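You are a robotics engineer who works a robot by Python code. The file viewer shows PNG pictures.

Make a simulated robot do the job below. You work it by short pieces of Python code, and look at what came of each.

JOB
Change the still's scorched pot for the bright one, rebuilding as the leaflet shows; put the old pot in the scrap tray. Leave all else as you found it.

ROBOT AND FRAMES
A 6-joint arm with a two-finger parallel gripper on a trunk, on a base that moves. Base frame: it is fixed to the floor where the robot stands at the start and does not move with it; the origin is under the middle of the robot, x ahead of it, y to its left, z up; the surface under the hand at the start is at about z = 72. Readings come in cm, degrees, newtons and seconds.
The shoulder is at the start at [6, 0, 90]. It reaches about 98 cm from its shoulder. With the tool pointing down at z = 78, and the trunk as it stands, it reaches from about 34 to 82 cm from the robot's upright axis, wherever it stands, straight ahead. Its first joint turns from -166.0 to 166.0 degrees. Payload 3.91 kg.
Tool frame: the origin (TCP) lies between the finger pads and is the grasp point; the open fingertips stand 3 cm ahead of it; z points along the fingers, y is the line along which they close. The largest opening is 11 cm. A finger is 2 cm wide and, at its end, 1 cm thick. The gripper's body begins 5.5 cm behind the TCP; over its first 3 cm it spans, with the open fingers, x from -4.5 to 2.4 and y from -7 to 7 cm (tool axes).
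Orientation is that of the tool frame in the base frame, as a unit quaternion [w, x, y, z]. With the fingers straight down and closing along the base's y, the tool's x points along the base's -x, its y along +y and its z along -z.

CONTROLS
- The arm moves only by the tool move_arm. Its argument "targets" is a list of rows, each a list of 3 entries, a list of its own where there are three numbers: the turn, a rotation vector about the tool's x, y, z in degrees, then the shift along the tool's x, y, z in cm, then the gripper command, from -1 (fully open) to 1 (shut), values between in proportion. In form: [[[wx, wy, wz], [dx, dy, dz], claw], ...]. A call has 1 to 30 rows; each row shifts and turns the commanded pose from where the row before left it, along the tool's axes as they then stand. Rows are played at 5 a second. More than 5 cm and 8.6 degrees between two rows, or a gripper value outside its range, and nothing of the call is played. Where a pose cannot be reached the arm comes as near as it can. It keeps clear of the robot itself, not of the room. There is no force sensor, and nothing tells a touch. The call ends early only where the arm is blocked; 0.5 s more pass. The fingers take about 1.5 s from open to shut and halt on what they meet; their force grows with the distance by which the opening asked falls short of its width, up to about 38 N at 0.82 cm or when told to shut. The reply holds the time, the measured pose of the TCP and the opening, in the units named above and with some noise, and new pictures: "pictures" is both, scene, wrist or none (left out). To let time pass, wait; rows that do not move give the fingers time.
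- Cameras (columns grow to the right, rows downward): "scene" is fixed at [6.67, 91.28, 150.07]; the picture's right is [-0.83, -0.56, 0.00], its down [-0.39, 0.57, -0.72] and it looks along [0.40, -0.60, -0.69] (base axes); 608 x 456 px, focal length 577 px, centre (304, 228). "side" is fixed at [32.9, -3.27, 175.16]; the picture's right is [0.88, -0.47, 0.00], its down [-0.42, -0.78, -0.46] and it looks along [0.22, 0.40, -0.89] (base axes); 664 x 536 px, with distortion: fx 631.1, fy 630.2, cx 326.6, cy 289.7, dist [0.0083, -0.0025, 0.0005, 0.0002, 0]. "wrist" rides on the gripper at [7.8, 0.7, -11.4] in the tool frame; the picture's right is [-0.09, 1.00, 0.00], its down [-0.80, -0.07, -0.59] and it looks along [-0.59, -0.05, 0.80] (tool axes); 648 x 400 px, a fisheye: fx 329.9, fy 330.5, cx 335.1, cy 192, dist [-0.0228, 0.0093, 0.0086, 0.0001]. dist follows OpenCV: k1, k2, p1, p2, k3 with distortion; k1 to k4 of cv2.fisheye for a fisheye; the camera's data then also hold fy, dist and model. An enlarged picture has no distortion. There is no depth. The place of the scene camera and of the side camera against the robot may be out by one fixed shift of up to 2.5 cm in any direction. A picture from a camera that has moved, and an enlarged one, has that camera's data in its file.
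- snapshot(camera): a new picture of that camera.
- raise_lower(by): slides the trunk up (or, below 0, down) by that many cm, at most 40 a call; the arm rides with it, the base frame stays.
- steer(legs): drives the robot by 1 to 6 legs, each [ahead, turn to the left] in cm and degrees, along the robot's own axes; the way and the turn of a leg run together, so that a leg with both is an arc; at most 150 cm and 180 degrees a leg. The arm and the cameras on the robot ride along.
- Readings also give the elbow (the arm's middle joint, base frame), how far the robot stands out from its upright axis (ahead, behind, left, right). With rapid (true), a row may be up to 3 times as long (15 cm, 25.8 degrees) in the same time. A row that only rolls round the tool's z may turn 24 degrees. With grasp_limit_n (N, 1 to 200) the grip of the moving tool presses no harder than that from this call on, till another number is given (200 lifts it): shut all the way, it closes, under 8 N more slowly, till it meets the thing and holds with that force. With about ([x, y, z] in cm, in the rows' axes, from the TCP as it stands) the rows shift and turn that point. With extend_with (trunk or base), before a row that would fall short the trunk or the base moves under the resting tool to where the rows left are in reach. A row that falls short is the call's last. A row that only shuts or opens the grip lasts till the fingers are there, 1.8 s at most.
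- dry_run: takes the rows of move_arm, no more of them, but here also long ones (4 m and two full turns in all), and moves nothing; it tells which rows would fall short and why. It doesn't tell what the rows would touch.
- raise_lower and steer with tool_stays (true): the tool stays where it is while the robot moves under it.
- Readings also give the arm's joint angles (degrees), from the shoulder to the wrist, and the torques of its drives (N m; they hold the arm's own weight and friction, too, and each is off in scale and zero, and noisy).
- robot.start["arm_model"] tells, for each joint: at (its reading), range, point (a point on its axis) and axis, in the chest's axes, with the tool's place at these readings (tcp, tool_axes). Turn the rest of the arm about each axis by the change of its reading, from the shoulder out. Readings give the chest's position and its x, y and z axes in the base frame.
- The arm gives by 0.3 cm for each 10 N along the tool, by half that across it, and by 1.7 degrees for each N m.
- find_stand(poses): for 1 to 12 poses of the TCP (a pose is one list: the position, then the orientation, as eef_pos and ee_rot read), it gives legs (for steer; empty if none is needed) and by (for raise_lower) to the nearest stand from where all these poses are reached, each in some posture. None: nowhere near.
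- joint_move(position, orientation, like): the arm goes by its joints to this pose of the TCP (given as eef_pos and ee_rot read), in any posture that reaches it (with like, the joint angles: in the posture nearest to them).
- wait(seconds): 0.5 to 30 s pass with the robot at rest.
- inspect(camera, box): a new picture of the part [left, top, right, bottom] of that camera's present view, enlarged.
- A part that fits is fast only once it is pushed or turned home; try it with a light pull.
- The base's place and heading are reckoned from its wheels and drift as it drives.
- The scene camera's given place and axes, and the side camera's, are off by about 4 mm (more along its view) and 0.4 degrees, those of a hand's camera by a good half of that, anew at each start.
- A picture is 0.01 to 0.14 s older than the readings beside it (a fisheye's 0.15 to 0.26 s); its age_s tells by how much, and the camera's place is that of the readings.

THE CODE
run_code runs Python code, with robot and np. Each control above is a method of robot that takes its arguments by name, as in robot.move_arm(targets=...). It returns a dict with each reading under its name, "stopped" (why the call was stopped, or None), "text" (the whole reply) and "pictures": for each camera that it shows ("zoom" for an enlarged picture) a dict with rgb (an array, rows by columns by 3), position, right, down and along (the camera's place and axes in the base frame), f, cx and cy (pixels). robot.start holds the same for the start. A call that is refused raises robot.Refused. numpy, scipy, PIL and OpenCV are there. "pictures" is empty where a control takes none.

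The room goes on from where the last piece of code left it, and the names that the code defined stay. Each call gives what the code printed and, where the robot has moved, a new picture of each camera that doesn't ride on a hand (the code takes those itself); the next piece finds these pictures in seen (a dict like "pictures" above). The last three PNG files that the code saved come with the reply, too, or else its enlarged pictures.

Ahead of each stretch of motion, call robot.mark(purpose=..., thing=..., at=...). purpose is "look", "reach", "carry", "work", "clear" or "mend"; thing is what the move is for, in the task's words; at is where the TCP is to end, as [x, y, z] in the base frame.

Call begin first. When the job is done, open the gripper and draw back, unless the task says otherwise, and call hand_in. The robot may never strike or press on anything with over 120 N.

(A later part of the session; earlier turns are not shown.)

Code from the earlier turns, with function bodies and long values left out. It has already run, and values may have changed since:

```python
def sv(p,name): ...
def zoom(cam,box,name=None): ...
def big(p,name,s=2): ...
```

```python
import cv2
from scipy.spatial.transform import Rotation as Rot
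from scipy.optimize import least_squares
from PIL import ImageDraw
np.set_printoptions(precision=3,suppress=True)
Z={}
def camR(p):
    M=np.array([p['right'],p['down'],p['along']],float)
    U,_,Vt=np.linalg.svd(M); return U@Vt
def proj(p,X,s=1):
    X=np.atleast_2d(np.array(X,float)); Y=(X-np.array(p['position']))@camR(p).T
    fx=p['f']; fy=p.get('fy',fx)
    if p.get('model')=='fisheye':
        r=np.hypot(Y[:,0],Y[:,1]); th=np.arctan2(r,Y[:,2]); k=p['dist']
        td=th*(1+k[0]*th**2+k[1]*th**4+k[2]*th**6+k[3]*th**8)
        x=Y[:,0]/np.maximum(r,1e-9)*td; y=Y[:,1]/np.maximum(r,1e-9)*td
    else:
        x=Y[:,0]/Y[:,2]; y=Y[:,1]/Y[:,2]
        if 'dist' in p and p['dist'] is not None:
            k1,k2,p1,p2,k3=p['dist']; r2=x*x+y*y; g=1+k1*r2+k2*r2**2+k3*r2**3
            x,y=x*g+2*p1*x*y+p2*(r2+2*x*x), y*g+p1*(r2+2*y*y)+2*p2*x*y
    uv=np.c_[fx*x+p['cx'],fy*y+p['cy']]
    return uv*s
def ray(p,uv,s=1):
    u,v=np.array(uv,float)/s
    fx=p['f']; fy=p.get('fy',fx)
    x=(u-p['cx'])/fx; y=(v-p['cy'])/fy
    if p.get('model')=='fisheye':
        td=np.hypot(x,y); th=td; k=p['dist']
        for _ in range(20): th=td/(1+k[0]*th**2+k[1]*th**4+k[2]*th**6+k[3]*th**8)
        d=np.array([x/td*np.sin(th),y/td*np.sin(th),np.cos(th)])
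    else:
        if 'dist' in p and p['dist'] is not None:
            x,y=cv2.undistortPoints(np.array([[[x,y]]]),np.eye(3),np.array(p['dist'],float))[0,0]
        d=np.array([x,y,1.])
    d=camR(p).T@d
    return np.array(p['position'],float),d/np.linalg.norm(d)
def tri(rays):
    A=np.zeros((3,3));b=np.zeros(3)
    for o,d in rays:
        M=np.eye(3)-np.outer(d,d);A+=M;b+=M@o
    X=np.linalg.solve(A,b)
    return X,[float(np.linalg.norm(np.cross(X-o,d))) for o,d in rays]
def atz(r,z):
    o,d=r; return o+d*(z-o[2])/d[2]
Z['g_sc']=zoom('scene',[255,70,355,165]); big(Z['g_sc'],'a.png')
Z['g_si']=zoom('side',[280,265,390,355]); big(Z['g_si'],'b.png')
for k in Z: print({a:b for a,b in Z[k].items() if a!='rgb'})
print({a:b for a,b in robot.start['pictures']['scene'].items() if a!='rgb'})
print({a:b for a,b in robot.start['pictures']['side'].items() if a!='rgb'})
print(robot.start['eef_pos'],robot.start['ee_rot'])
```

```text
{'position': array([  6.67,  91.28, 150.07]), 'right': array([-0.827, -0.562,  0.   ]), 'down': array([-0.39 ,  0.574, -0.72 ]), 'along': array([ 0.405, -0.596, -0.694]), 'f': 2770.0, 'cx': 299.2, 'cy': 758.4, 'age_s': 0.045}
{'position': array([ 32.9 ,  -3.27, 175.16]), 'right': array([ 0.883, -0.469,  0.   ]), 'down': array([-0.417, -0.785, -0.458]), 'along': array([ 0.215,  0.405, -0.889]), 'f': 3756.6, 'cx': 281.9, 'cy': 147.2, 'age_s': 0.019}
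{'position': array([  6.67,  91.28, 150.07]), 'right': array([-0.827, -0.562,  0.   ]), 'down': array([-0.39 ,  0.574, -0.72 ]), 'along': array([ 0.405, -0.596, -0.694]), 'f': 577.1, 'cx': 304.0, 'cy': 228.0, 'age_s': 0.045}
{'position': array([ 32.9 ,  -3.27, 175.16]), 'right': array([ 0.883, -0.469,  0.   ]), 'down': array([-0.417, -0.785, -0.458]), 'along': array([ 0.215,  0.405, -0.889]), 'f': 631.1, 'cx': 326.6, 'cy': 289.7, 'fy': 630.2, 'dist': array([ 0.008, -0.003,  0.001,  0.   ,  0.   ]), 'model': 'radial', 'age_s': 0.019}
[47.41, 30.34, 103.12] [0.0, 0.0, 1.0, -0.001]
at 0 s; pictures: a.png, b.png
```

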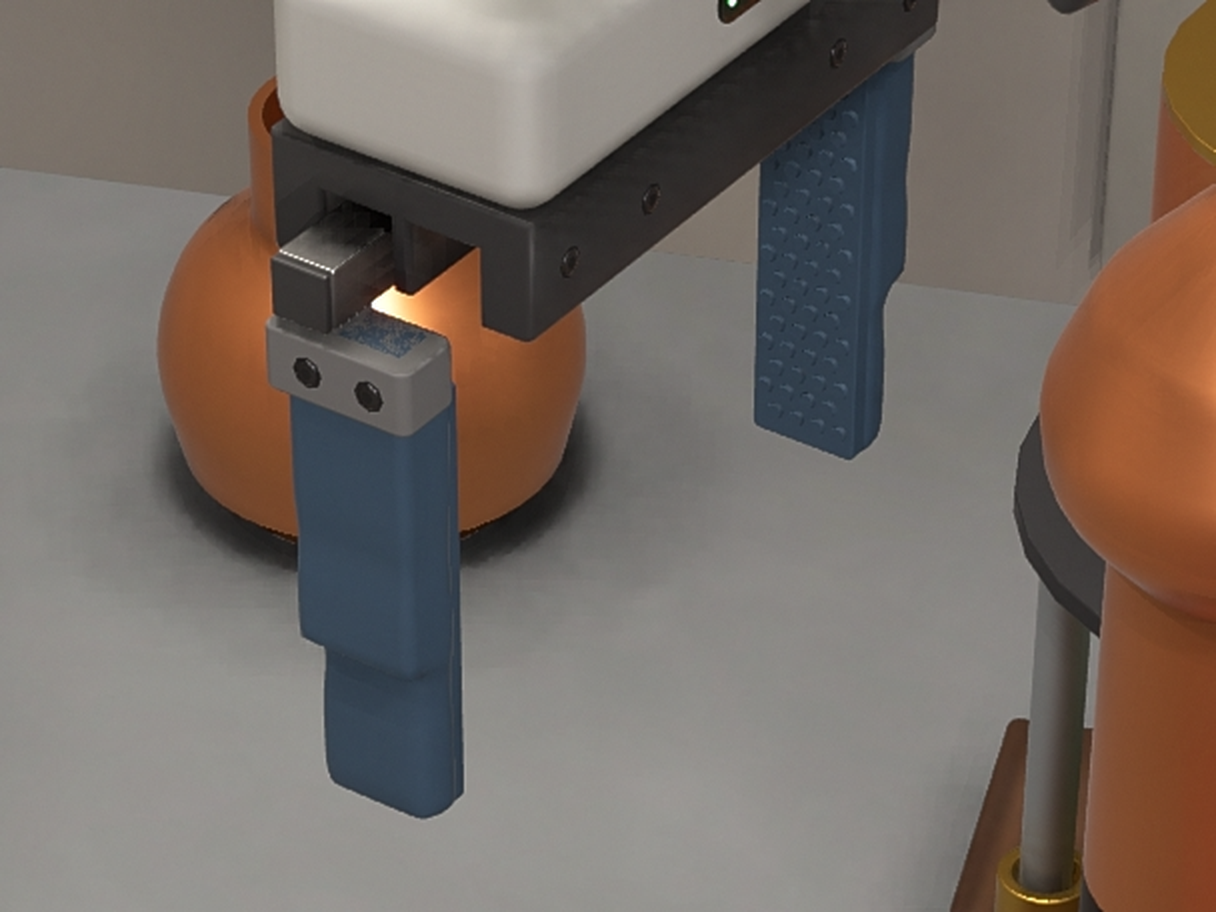

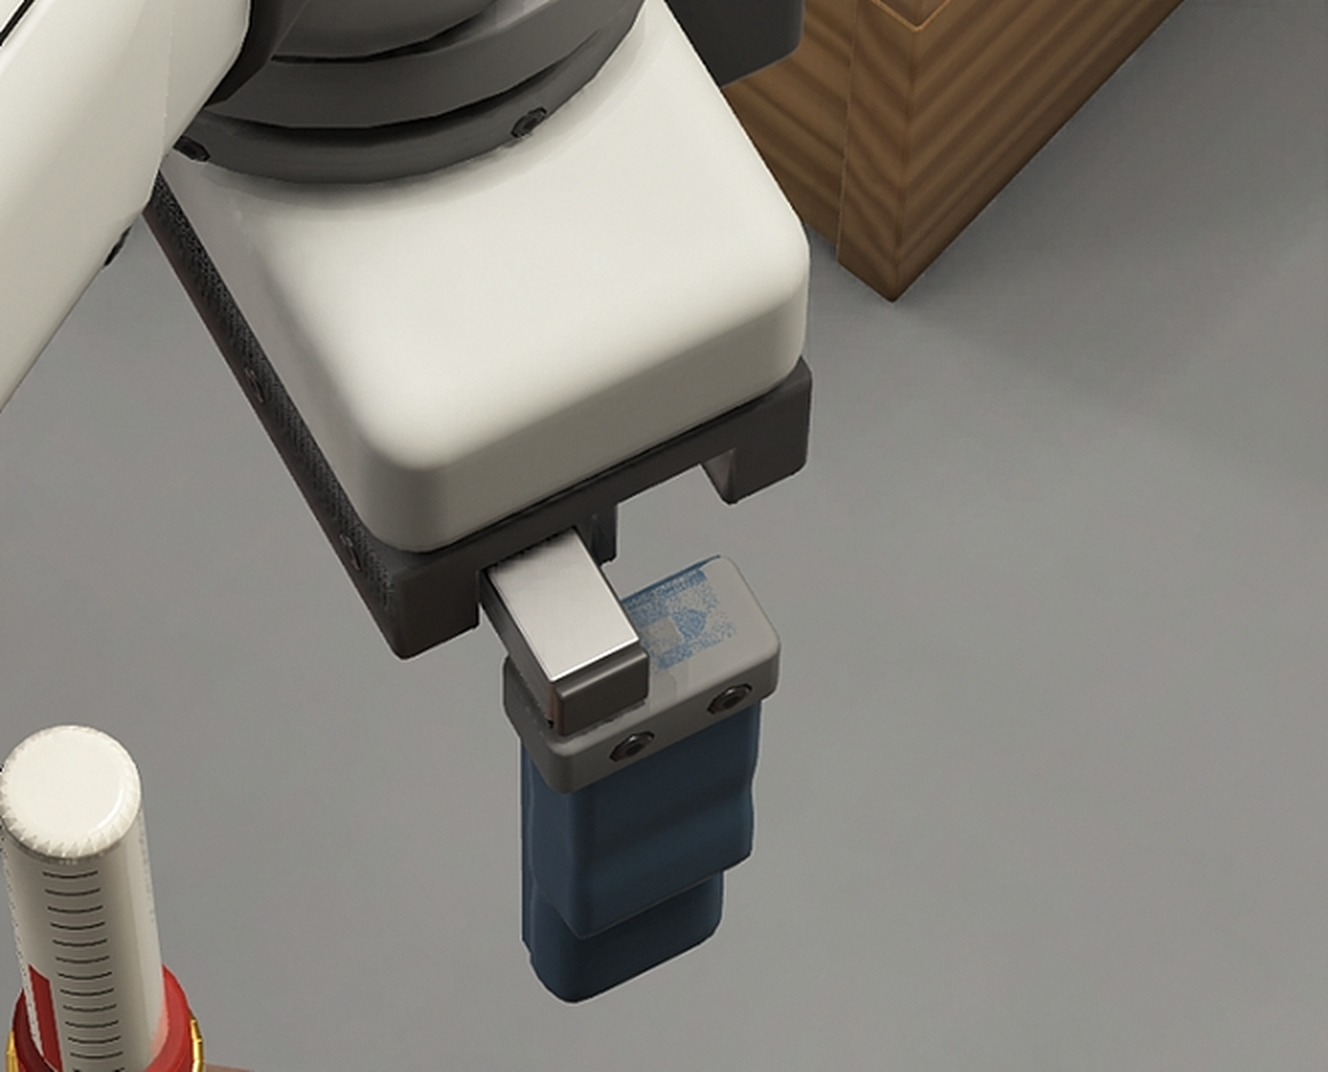

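```python
def q2R(q): return Rot.from_quat([q[1],q[2],q[3],q[0]]).as_matrix()
def R2q(R):
    q=Rot.from_matrix(R).as_quat(); return [q[3],q[0],q[1],q[2]]
P0=np.array(robot.start['eef_pos']);R0=q2R(robot.start['ee_rot'])
for nm,pt in [('far in +x',[-1,-5.5,3]),('far in -x',[1,-5.5,3]),('far out +x',[-1,-6.5,3]),('far out -x',[1,-6.5,3]),('near out +x',[-1,6.5,3]),('near out -x',[1,6.5,3]),('near in -x',[1,5.5,3])]:
    X=P0+R0@np.array(pt)
    print(nm,X,proj(Z['g_sc'],X,2),proj(Z['g_si'],X,2))
Z['w1']=zoom('wrist',[440,0,648,130]); big(Z['w1'],'a.png')
Z['w2']=zoom('wrist',[170,0,370,125]); big(Z['w2'],'b.png')
Z['w3']=zoom('wrist',[0,0,250,220]); big(Z['w3'],'c.png')
for k in ['w1','w2','w3']: print({a:b for a,b in Z[k].items() if a!='rgb'})
```

```text
far in +x [ 48.41   24.834 100.131] [[768.097 396.543]] [[610.382 835.257]]
far in -x [ 46.41   24.834 100.131] [[871.115 434.306]] [[446.753 915.559]]
far out +x [ 48.41   23.834 100.133] [[800.925 369.053]] [[654.16 910.69]]
far out -x [ 46.41   23.834 100.133] [[903.561 406.324]] [[489.94 991.8 ]]
near out +x [ 48.41   36.834 100.107] [[337.914 756.782]] [[117.219 -14.506]]
near out -x [ 46.41   36.834 100.107] [[445.582 801.288]] [[-39.584  56.975]]
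near in -x [ 46.41   35.834 100.109] [[483.811 768.319]] [[ -1.177 124.779]]
{'position': array([ 39.46,  31.26, 114.61]), 'right': array([ 0.088,  0.996, -0.001]), 'down': array([ 0.802, -0.07 ,  0.594]), 'along': array([ 0.591, -0.053, -0.805]), 'f': 468.9, 'cx': -156.9, 'cy': 616.5, 'age_s': 0.241}
{'position': array([ 39.46,  31.26, 114.61]), 'right': array([ 0.088,  0.996, -0.001]), 'down': array([ 0.802, -0.07 ,  0.594]), 'along': array([ 0.591, -0.053, -0.805]), 'f': 854.7, 'cx': 544.4, 'cy': 728.0, 'age_s': 0.241}
{'position': array([ 39.46,  31.26, 114.61]), 'right': array([ 0.088,  0.996, -0.001]), 'down': array([ 0.802, -0.07 ,  0.594]), 'along': array([ 0.591, -0.053, -0.805]), 'f': 284.1, 'cx': 609.1, 'cy': 609.1, 'age_s': 0.241}
at 0 s; pictures: a.png, b.png, c.png
```

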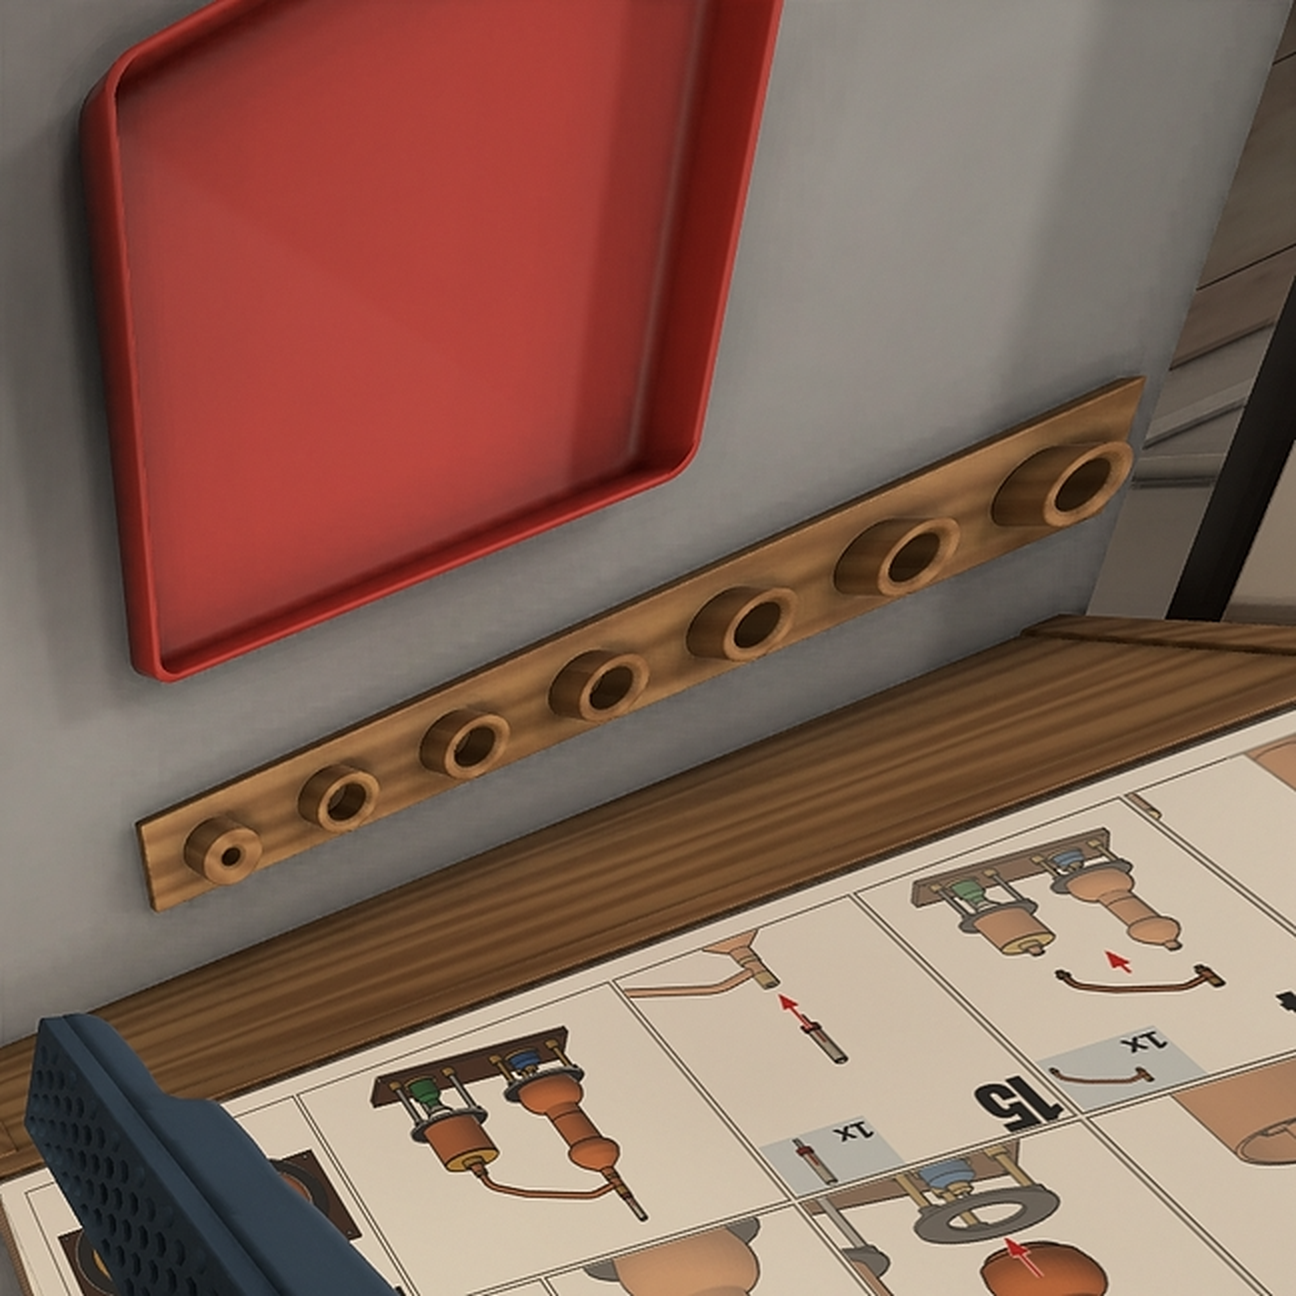

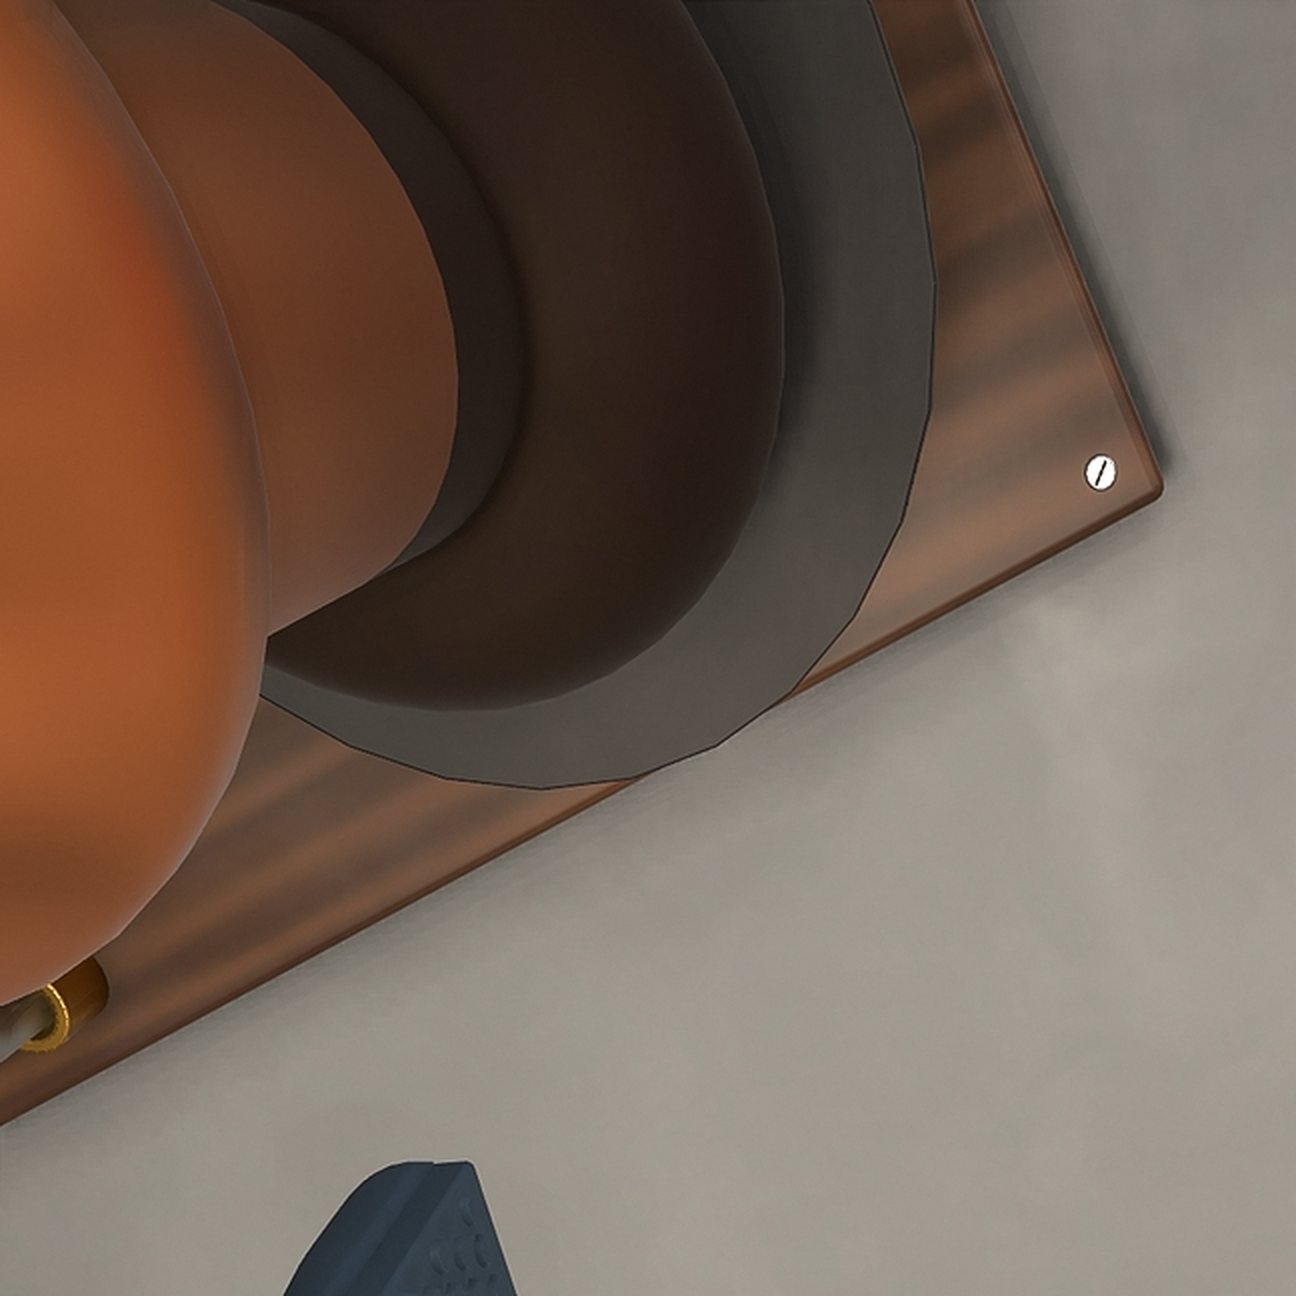

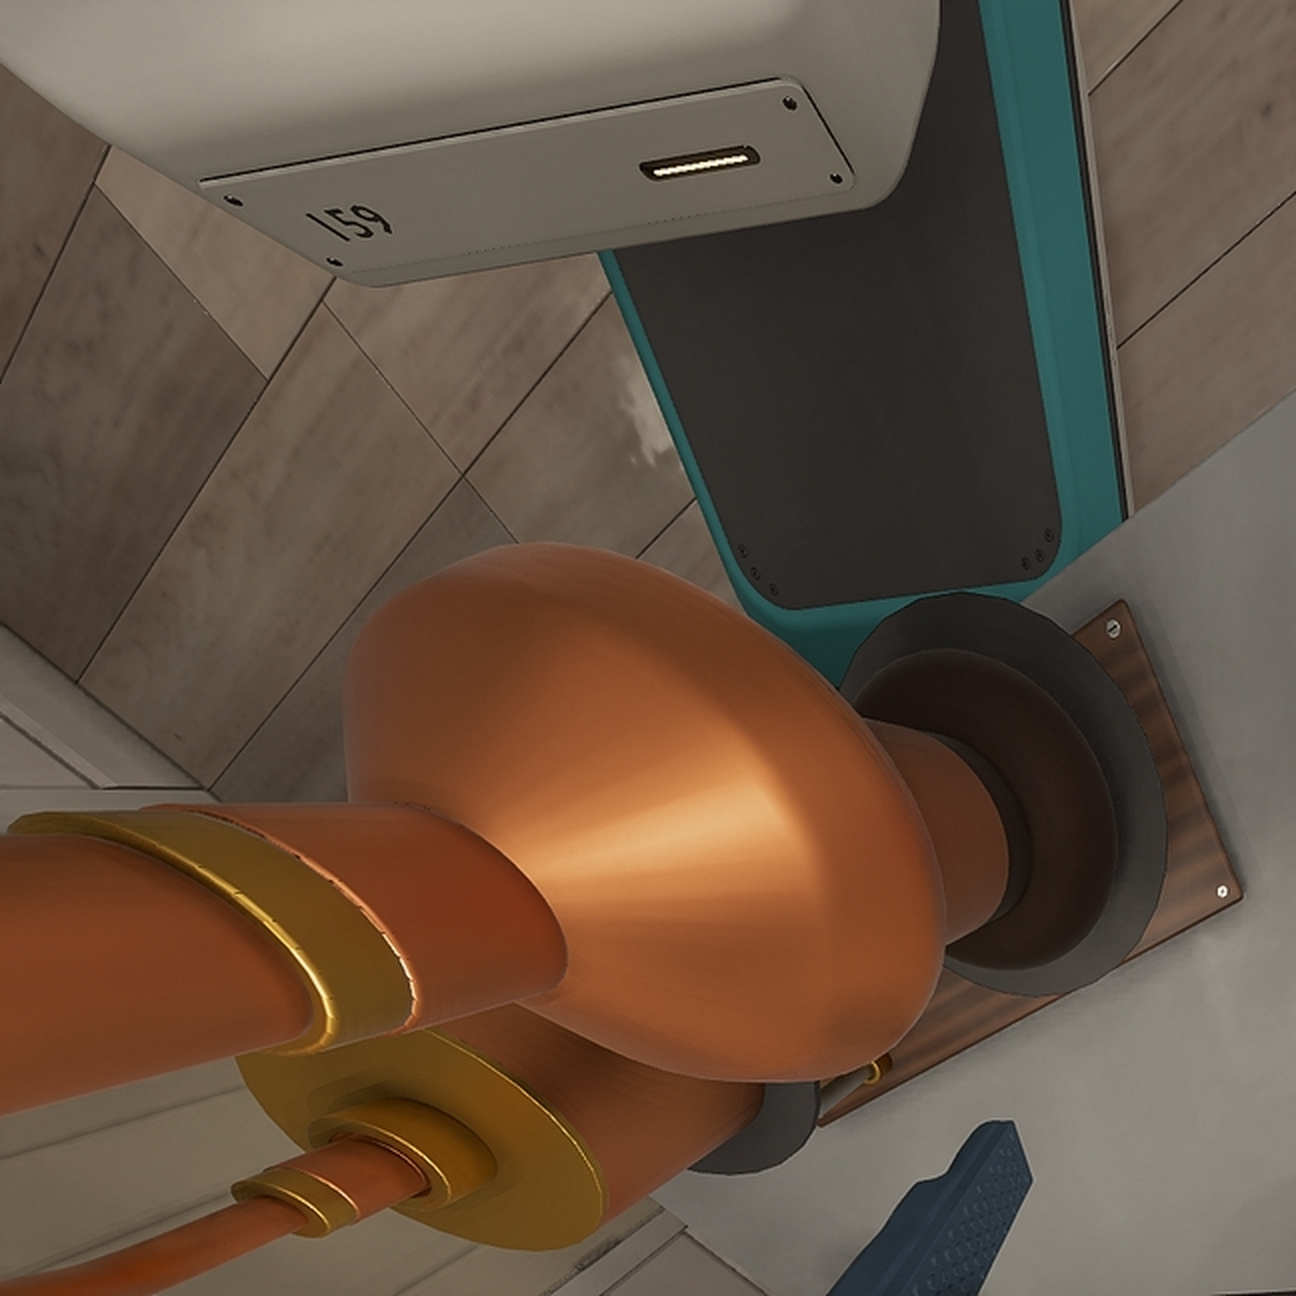

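```python
def zz(key,cam,box,name=None):
    p=dict(zoom(cam,box)); p['cam']=cam
    if cam=='wrist': p['tool']=(CUR['p'].copy(),CUR['R'].copy())
    Z[key]=p
    if name: big(p,name)
    return p
CUR={'p':P0.copy(),'R':R0.copy()}
for k in ['w1','w2','w3']: Z[k]=dict(Z[k]);Z[k]['cam']='wrist';Z[k]['tool']=(P0.copy(),R0.copy())
Z['g_sc']=dict(Z['g_sc'],cam='scene');Z['g_si']=dict(Z['g_si'],cam='side')
zz('sc_top','scene',[320,0,450,130]);zz('sc_base','scene',[300,120,440,290]);zz('si_still','side',[230,310,480,536])
zz('si_pot','side',[535,420,645,510]);zz('sc_rack','scene',[130,290,360,456]);zz('si_rack','side',[130,165,260,330])
OBS=[] # (pic,feature,uv,sigma_px in 2x picture)
def ob(pic,sig=2.5,**kw):
    for f,uv in kw.items(): OBS.append((pic,f,np.array(uv,float),sig))
ob('sc_base',A=(690,800),B=(322,736),C=(803,190))
ob('si_still',A=(143,593),D=(1188,1001),TH=(332,101))
ob('w3',A=(1113,629),B=(1222,890))
ob('w2',B=(1100,472))
ob('sc_top',TH=(623,46))
ob('g_si',4,TH=(70,790),BX=(893,302))
ob('sc_rack',S0=(425,148),S1=(374,268),S2=(320,393),S3=(262,523),S4=(200,664),S5=(133,815))
ob('si_rack',S6=(578,136),S5=(681,213),S4=(785,297),S3=(892,382))
ob('w1',S0=(231,856),S1=(346,801),S2=(476,745),S3=(611,685),S4=(758,622),S5=(917,555),S6=(1085,482))
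for f in ['A','B','TH','S0','S3','S4','S5','S6']:
    rs=[ray(Z[p],uv,2) for p,ff,uv,s in OBS if ff==f]
    print(f,tri(rs))
zz('sc_bx','scene',[160,210,260,290],'a.png')
zz('w4','wrist',[400,100,520,220],'b.png')
zz('w5','wrist',[130,120,260,250],'c.png')
```

```text
A (array([32.959, 26.221, 73.788]), [0.3877240235695734, 0.6672720729737609, 0.9042093782343089])
B (array([44.206, 31.144, 74.478]), [0.45968046703128457, 0.25485833727242585, 0.2061569336492848])
TH (array([ 40.979,  20.848, 117.326]), [0.0722722124702944, 0.15005713562634454, 0.0778001181629296])
S0 (array([51.516, 51.957, 75.685]), [0.1186811757117916, 0.11868117571178147])
S3 (array([47.194, 63.98 , 74.943]), [0.09385016396189455, 0.7742939324527768, 0.7642995826770507])
S4 (array([45.594, 68.079, 75.074]), [0.10284492789515765, 0.767723024582397, 0.7369718087825452])
S5 (array([44.017, 72.164, 75.237]), [0.11568100270091063, 0.7649770644765822, 0.7111308091721797])
S6 (array([42.05 , 71.968, 79.658]), [0.3978094197081897, 0.3978094197081981])
at 0 s; pictures: a.png, b.png, c.png
```

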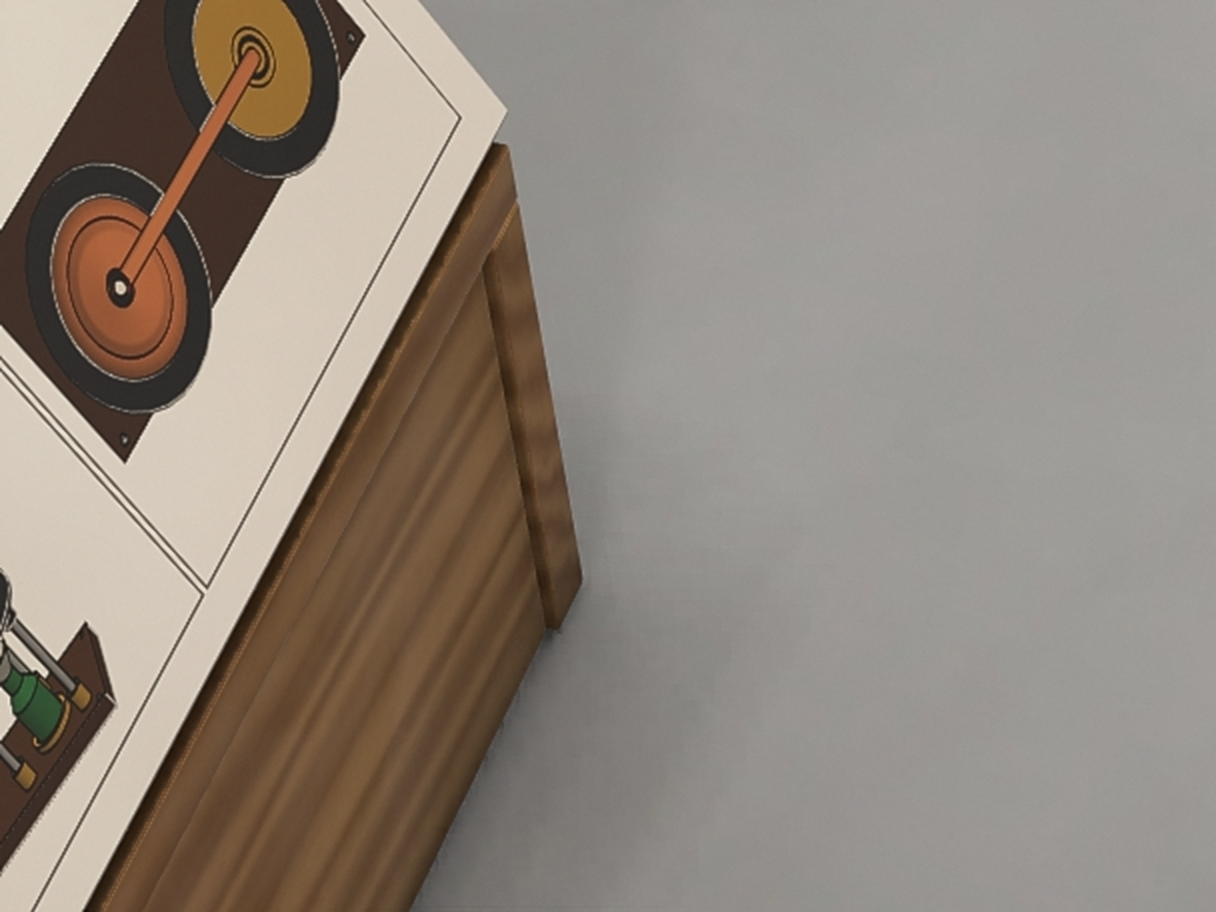

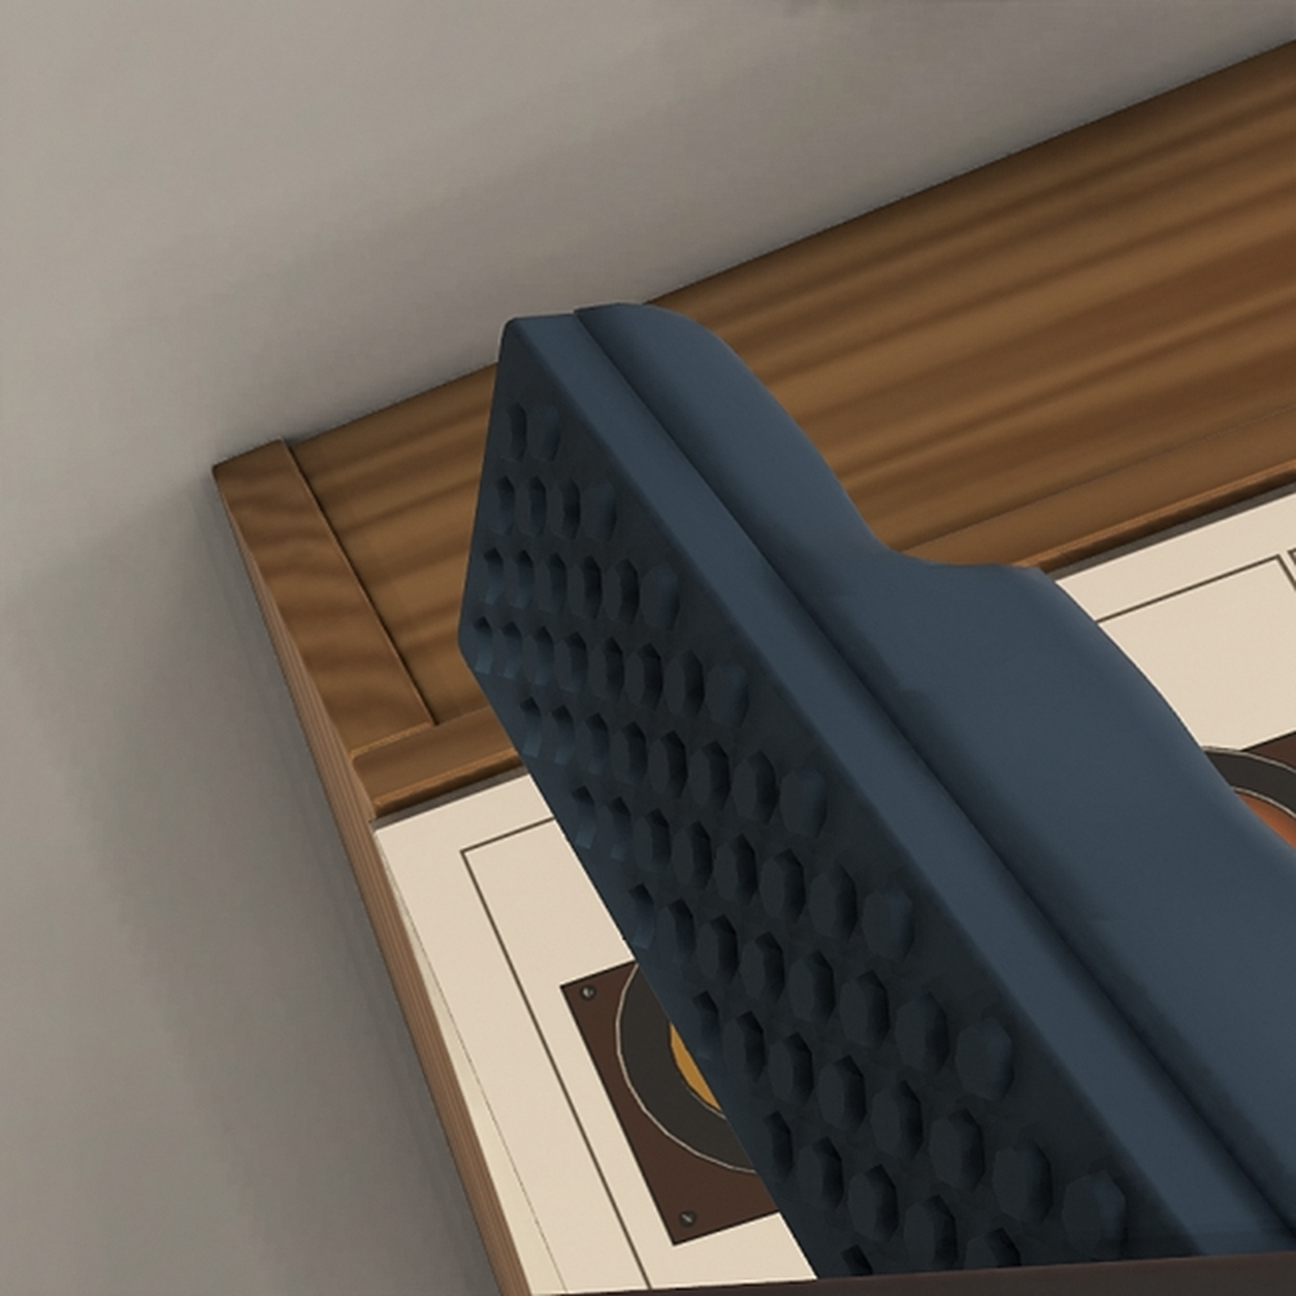

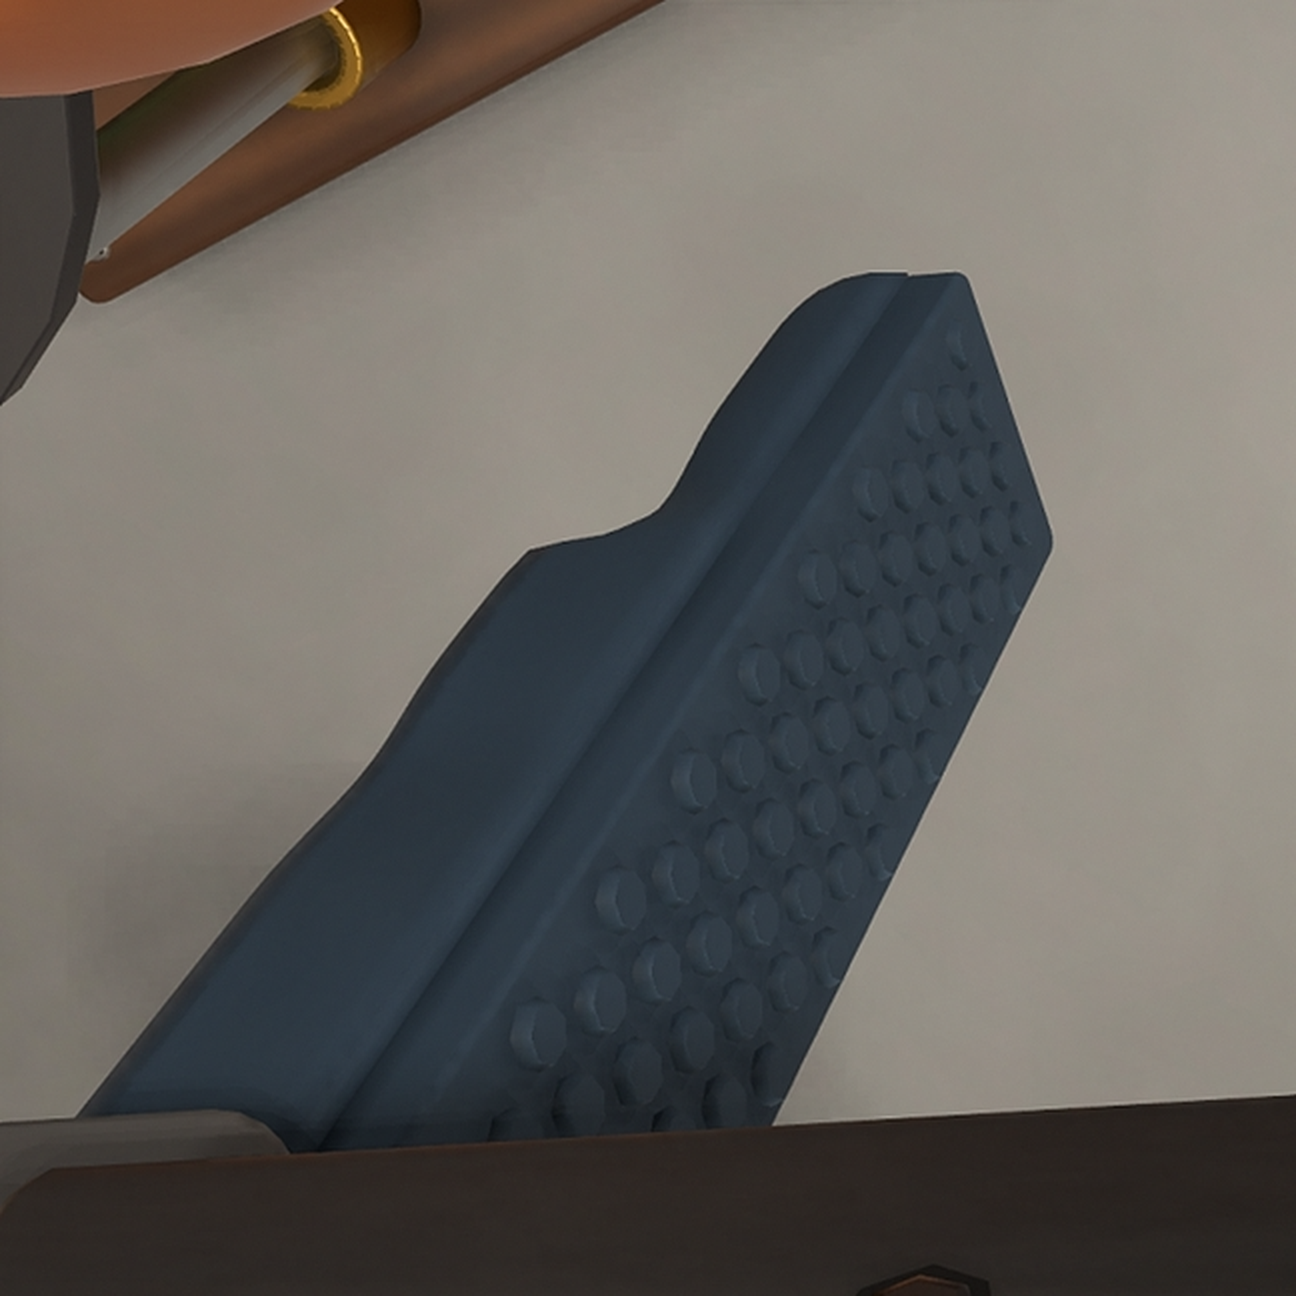

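```python
ob('sc_bx',BX=(582,582),LF=(460,118),LS=(351,37))
ob('w4',BX=(212,468),LF=(461,852),LS=(587,992))
ob('w5',5,D=(100,253))
# tool-fixed features
TOOLF={'Fpp':[1,5.5,3],'Fpm':[-1,5.5,3],'Fmp':[1,-5.5,3],'Fmm':[-1,-5.5,3],'Omp':[1,-6.5,3],'Omm':[-1,-6.5,3]}
ob('w4',6,Fpp=(508,316),Fpm=(456,652)); ob('w5',6,Fmp=(966,270),Fmm=(1056,545))
ob('g_sc',4,Fmm=(754,426),Fmp=(851,461),Fpp=(464,796))
ob('g_si',10,Omp=(560,1010),Omm=(728,930),Fmp=(520,945))
for k in ['g_sc','g_si']: Z[k]['tool']=(P0.copy(),R0.copy())
CAL={'scene':np.zeros(6),'side':np.zeros(6),'wrist':np.zeros(6),'shift':np.zeros(3)}
def cor(p,cal=None):
    cal=cal or CAL
    c=p['cam']; q=dict(p); R=camR(p); d=cal[c]
    if c=='wrist':
        Rt=p['tool'][1]; dp=Rt@d[:3]
    else: dp=d[:3]+cal['shift']
    R2=Rot.from_rotvec(np.radians(d[3:])).as_matrix()@R
    q['position']=np.array(p['position'])+dp; q['right'],q['down'],q['along']=R2
    return q
LEVEL=[['A','B','C','D'],['S0','S1','S2','S3','S4','S5','S6']]
PT={}
def BA(verbose=True):
    names=sorted({f for _,f,_,_ in OBS if f not in TOOLF})
    X0=[]
    for f in names:
        if f in PT: X0.append(PT[f]); continue
        rs=[ray(Z[p],uv,2) for p,ff,uv,s in OBS if ff==f]
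        cams={Z[p]['cam'] for p,ff,uv,s in OBS if ff==f}
        X0.append(tri(rs)[0] if len(cams)>1 else atz(rs[0],74))
    x0=np.r_[CAL['scene'],CAL['side'],CAL['wrist'],CAL['shift'],np.ravel(X0)]
    def un(x): return {'scene':x[:6],'side':x[6:12],'wrist':x[12:18],'shift':x[18:21]},dict(zip(names,x[21:].reshape(-1,3)))
    def res(x):
        cal,P=un(x); r=[]; cs={}
        for p,f,uv,s in OBS:
            if p not in cs: cs[p]=cor(Z[p],cal)
            X=P[f] if f in P else Z[p]['tool'][0]+Z[p]['tool'][1]@np.array(TOOLF[f])
            r+=list((proj(cs[p],X,2)[0]-uv-0.0)/s)
        r+=list(cal['scene']/[.35,.35,.35,.3,.3,.3])+list(cal['side']/[.35,.35,.35,.3,.3,.3])+list(cal['wrist']/[.2,.2,.2,.2,.2,.2])+list(cal['shift']/1.4)
        for g in LEVEL:
            z=np.array([P[f][2] for f in g]); r+=list((z-z.mean())/0.02)
        r.append((P['BX'][2]-72)/0.5)
        return np.array(r)
    s=least_squares(res,x0)
    cal,P=un(s.x); CAL.update(cal); PT.update(P)
    if verbose:
        print('cost',s.cost,CAL)
        cov=np.linalg.inv(s.jac.T@s.jac); sd=np.sqrt(np.diag(cov))[21:].reshape(-1,3)
        for f,e in zip(names,sd): print(f,P[f],e)
        for i,(p,f,uv,sg) in enumerate(OBS):
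            e=s.fun[2*i:2*i+2]*sg
            if np.linalg.norm(e)>1.5*sg: print('res',p,f,e)
BA()
```

```text
cost 25.668741537778573 {'scene': array([-0.048, -0.172,  0.434, -0.006,  0.007,  0.227]), 'side': array([ 0.007,  0.21 , -0.399,  0.15 , -0.124,  0.125]), 'wrist': array([-0.524, -0.357,  0.702,  0.083, -0.018,  0.151]), 'shift': array([-0.66 ,  0.609,  0.567])}
A [32.882 26.132 74.09 ] [0.094 0.09  0.222]
B [44.576 30.636 74.09 ] [0.082 0.066 0.223]
BX [61.637 41.51  72.361] [0.149 0.091 0.242]
C [45.281 -6.389 74.089] [0.168 0.28  0.223]
D [56.985 -1.429 74.088] [0.151 0.215 0.223]
LF [61.704 42.327 83.305] [0.128 0.076 0.161]
LS [62.537 43.405 85.332] [0.128 0.078 0.148]
S0 [52.023 51.499 74.616] [0.12  0.131 0.214]
S1 [50.357 55.655 74.606] [0.116 0.145 0.214]
S2 [48.726 59.868 74.605] [0.113 0.162 0.214]
S3 [47.138 63.969 74.603] [0.108 0.178 0.214]
S4 [45.552 68.138 74.603] [0.11  0.198 0.214]
S5 [43.98  72.312 74.607] [0.113 0.218 0.215]
S6 [42.377 76.409 74.607] [0.122 0.245 0.214]
TH [ 40.332  21.142 118.264] [0.091 0.084 0.127]
res sc_rack S0 [-1.356  4.896]
res w1 S0 [-5.121  0.198]
res w5 Fmm [7.225 6.763]
at 0 s; pictures: none, as the robot has not moved
```

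```python
import inspect as _i
def BA(verbose=True):
    names=sorted({f for _,f,_,_ in OBS if f not in TOOLF})
    X0=[]
    for f in names:
        if f in PT: X0.append(PT[f]); continue
        rs=[ray(cor(Z[p]),uv,2) for p,ff,uv,s in OBS if ff==f]
        os_=np.array([r[0] for r in rs])
        X0.append(tri(rs)[0] if np.ptp(os_,axis=0).max()>3 else atz(rs[0],74))
    x0=np.r_[CAL['scene'],CAL['side'],CAL['wrist'],CAL['shift'],np.ravel(X0)]
    def un(x): return {'scene':x[:6],'side':x[6:12],'wrist':x[12:18],'shift':x[18:21]},dict(zip(names,x[21:].reshape(-1,3)))
    RC={'scene':camR(Z['g_sc']),'side':camR(Z['g_si']),'wrist':camR(Z['w1'])@R0}
    def res(x):
        cal,P=un(x); r=[]; cs={}
        for p,f,uv,s in OBS:
            if p not in cs: cs[p]=cor(Z[p],cal)
            X=P[f] if f in P else Z[p]['tool'][0]+Z[p]['tool'][1]@np.array(TOOLF[f])
            r+=list((proj(cs[p],X,2)[0]-uv)/s)
        for c,k in [('scene',1),('side',1),('wrist',.6)]:
            r+=list(RC[c]@cal[c][:3]/(k*np.array([.3,.3,1.])))+list(cal[c][3:]/(.3*k))
        r+=list(cal['shift']/1.4)
        for g in LEVEL:
            z=np.array([P[f][2] for f in g]); r+=list((z-z.mean())/0.02)
        r.append((P['BX'][2]-72)/0.5)
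        return np.array(r)
    s=least_squares(res,x0)
    cal,P=un(s.x); CAL.update(cal); PT.update(P)
    if verbose:
        print('cost',s.cost,CAL)
        cov=np.linalg.inv(s.jac.T@s.jac); sd=np.sqrt(np.diag(cov))[21:].reshape(-1,3)
        for f,e in zip(names,sd): print(f,P[f],e)
        for i,(p,f,uv,sg) in enumerate(OBS):
            e=s.fun[2*i:2*i+2]*sg
            if np.linalg.norm(e)>1.5*sg: print('res',p,f,e)
BA()
zz('sc_j','scene',[350,30,420,106],'a.png')
zz('si_j','side',[240,318,350,408],'b.png')
zz('si_c','side',[362,446,472,536],'c.png')
```

```text
cost 14.831362900297902 {'scene': array([ 0.039, -0.066,  0.169,  0.082,  0.028,  0.251]), 'side': array([ 0.142,  0.55 , -1.055,  0.094, -0.031,  0.096]), 'wrist': array([-0.558, -0.361,  0.742,  0.036, -0.036,  0.14 ]), 'shift': array([-0.638,  0.264,  0.83 ])}
A [32.908 26.166 74.174] [0.095 0.09  0.232]
B [44.563 30.653 74.174] [0.079 0.066 0.233]
BX [61.58  41.503 72.414] [0.151 0.096 0.249]
C [45.25  -6.201 74.173] [0.165 0.303 0.233]
D [56.917 -1.275 74.172] [0.151 0.224 0.233]
LF [61.658 42.307 83.334] [0.132 0.08  0.168]
LS [62.49  43.382 85.357] [0.134 0.083 0.154]
S0 [51.992 51.46  74.682] [0.119 0.14  0.225]
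S1 [50.33  55.605 74.672] [0.114 0.157 0.225]
S2 [48.704 59.807 74.671] [0.111 0.177 0.225]
S3 [47.12  63.897 74.669] [0.104 0.197 0.225]
S4 [45.538 68.056 74.669] [0.105 0.219 0.225]
S5 [43.97  72.222 74.673] [0.108 0.242 0.226]
S6 [42.372 76.315 74.673] [0.118 0.271 0.225]
TH [ 40.381  21.106 118.21 ] [0.092 0.091 0.132]
res sc_rack S0 [-1.362  4.78 ]
res w1 S0 [-5.035  0.156]
at 0 s; pictures: a.png, b.png, c.png
```

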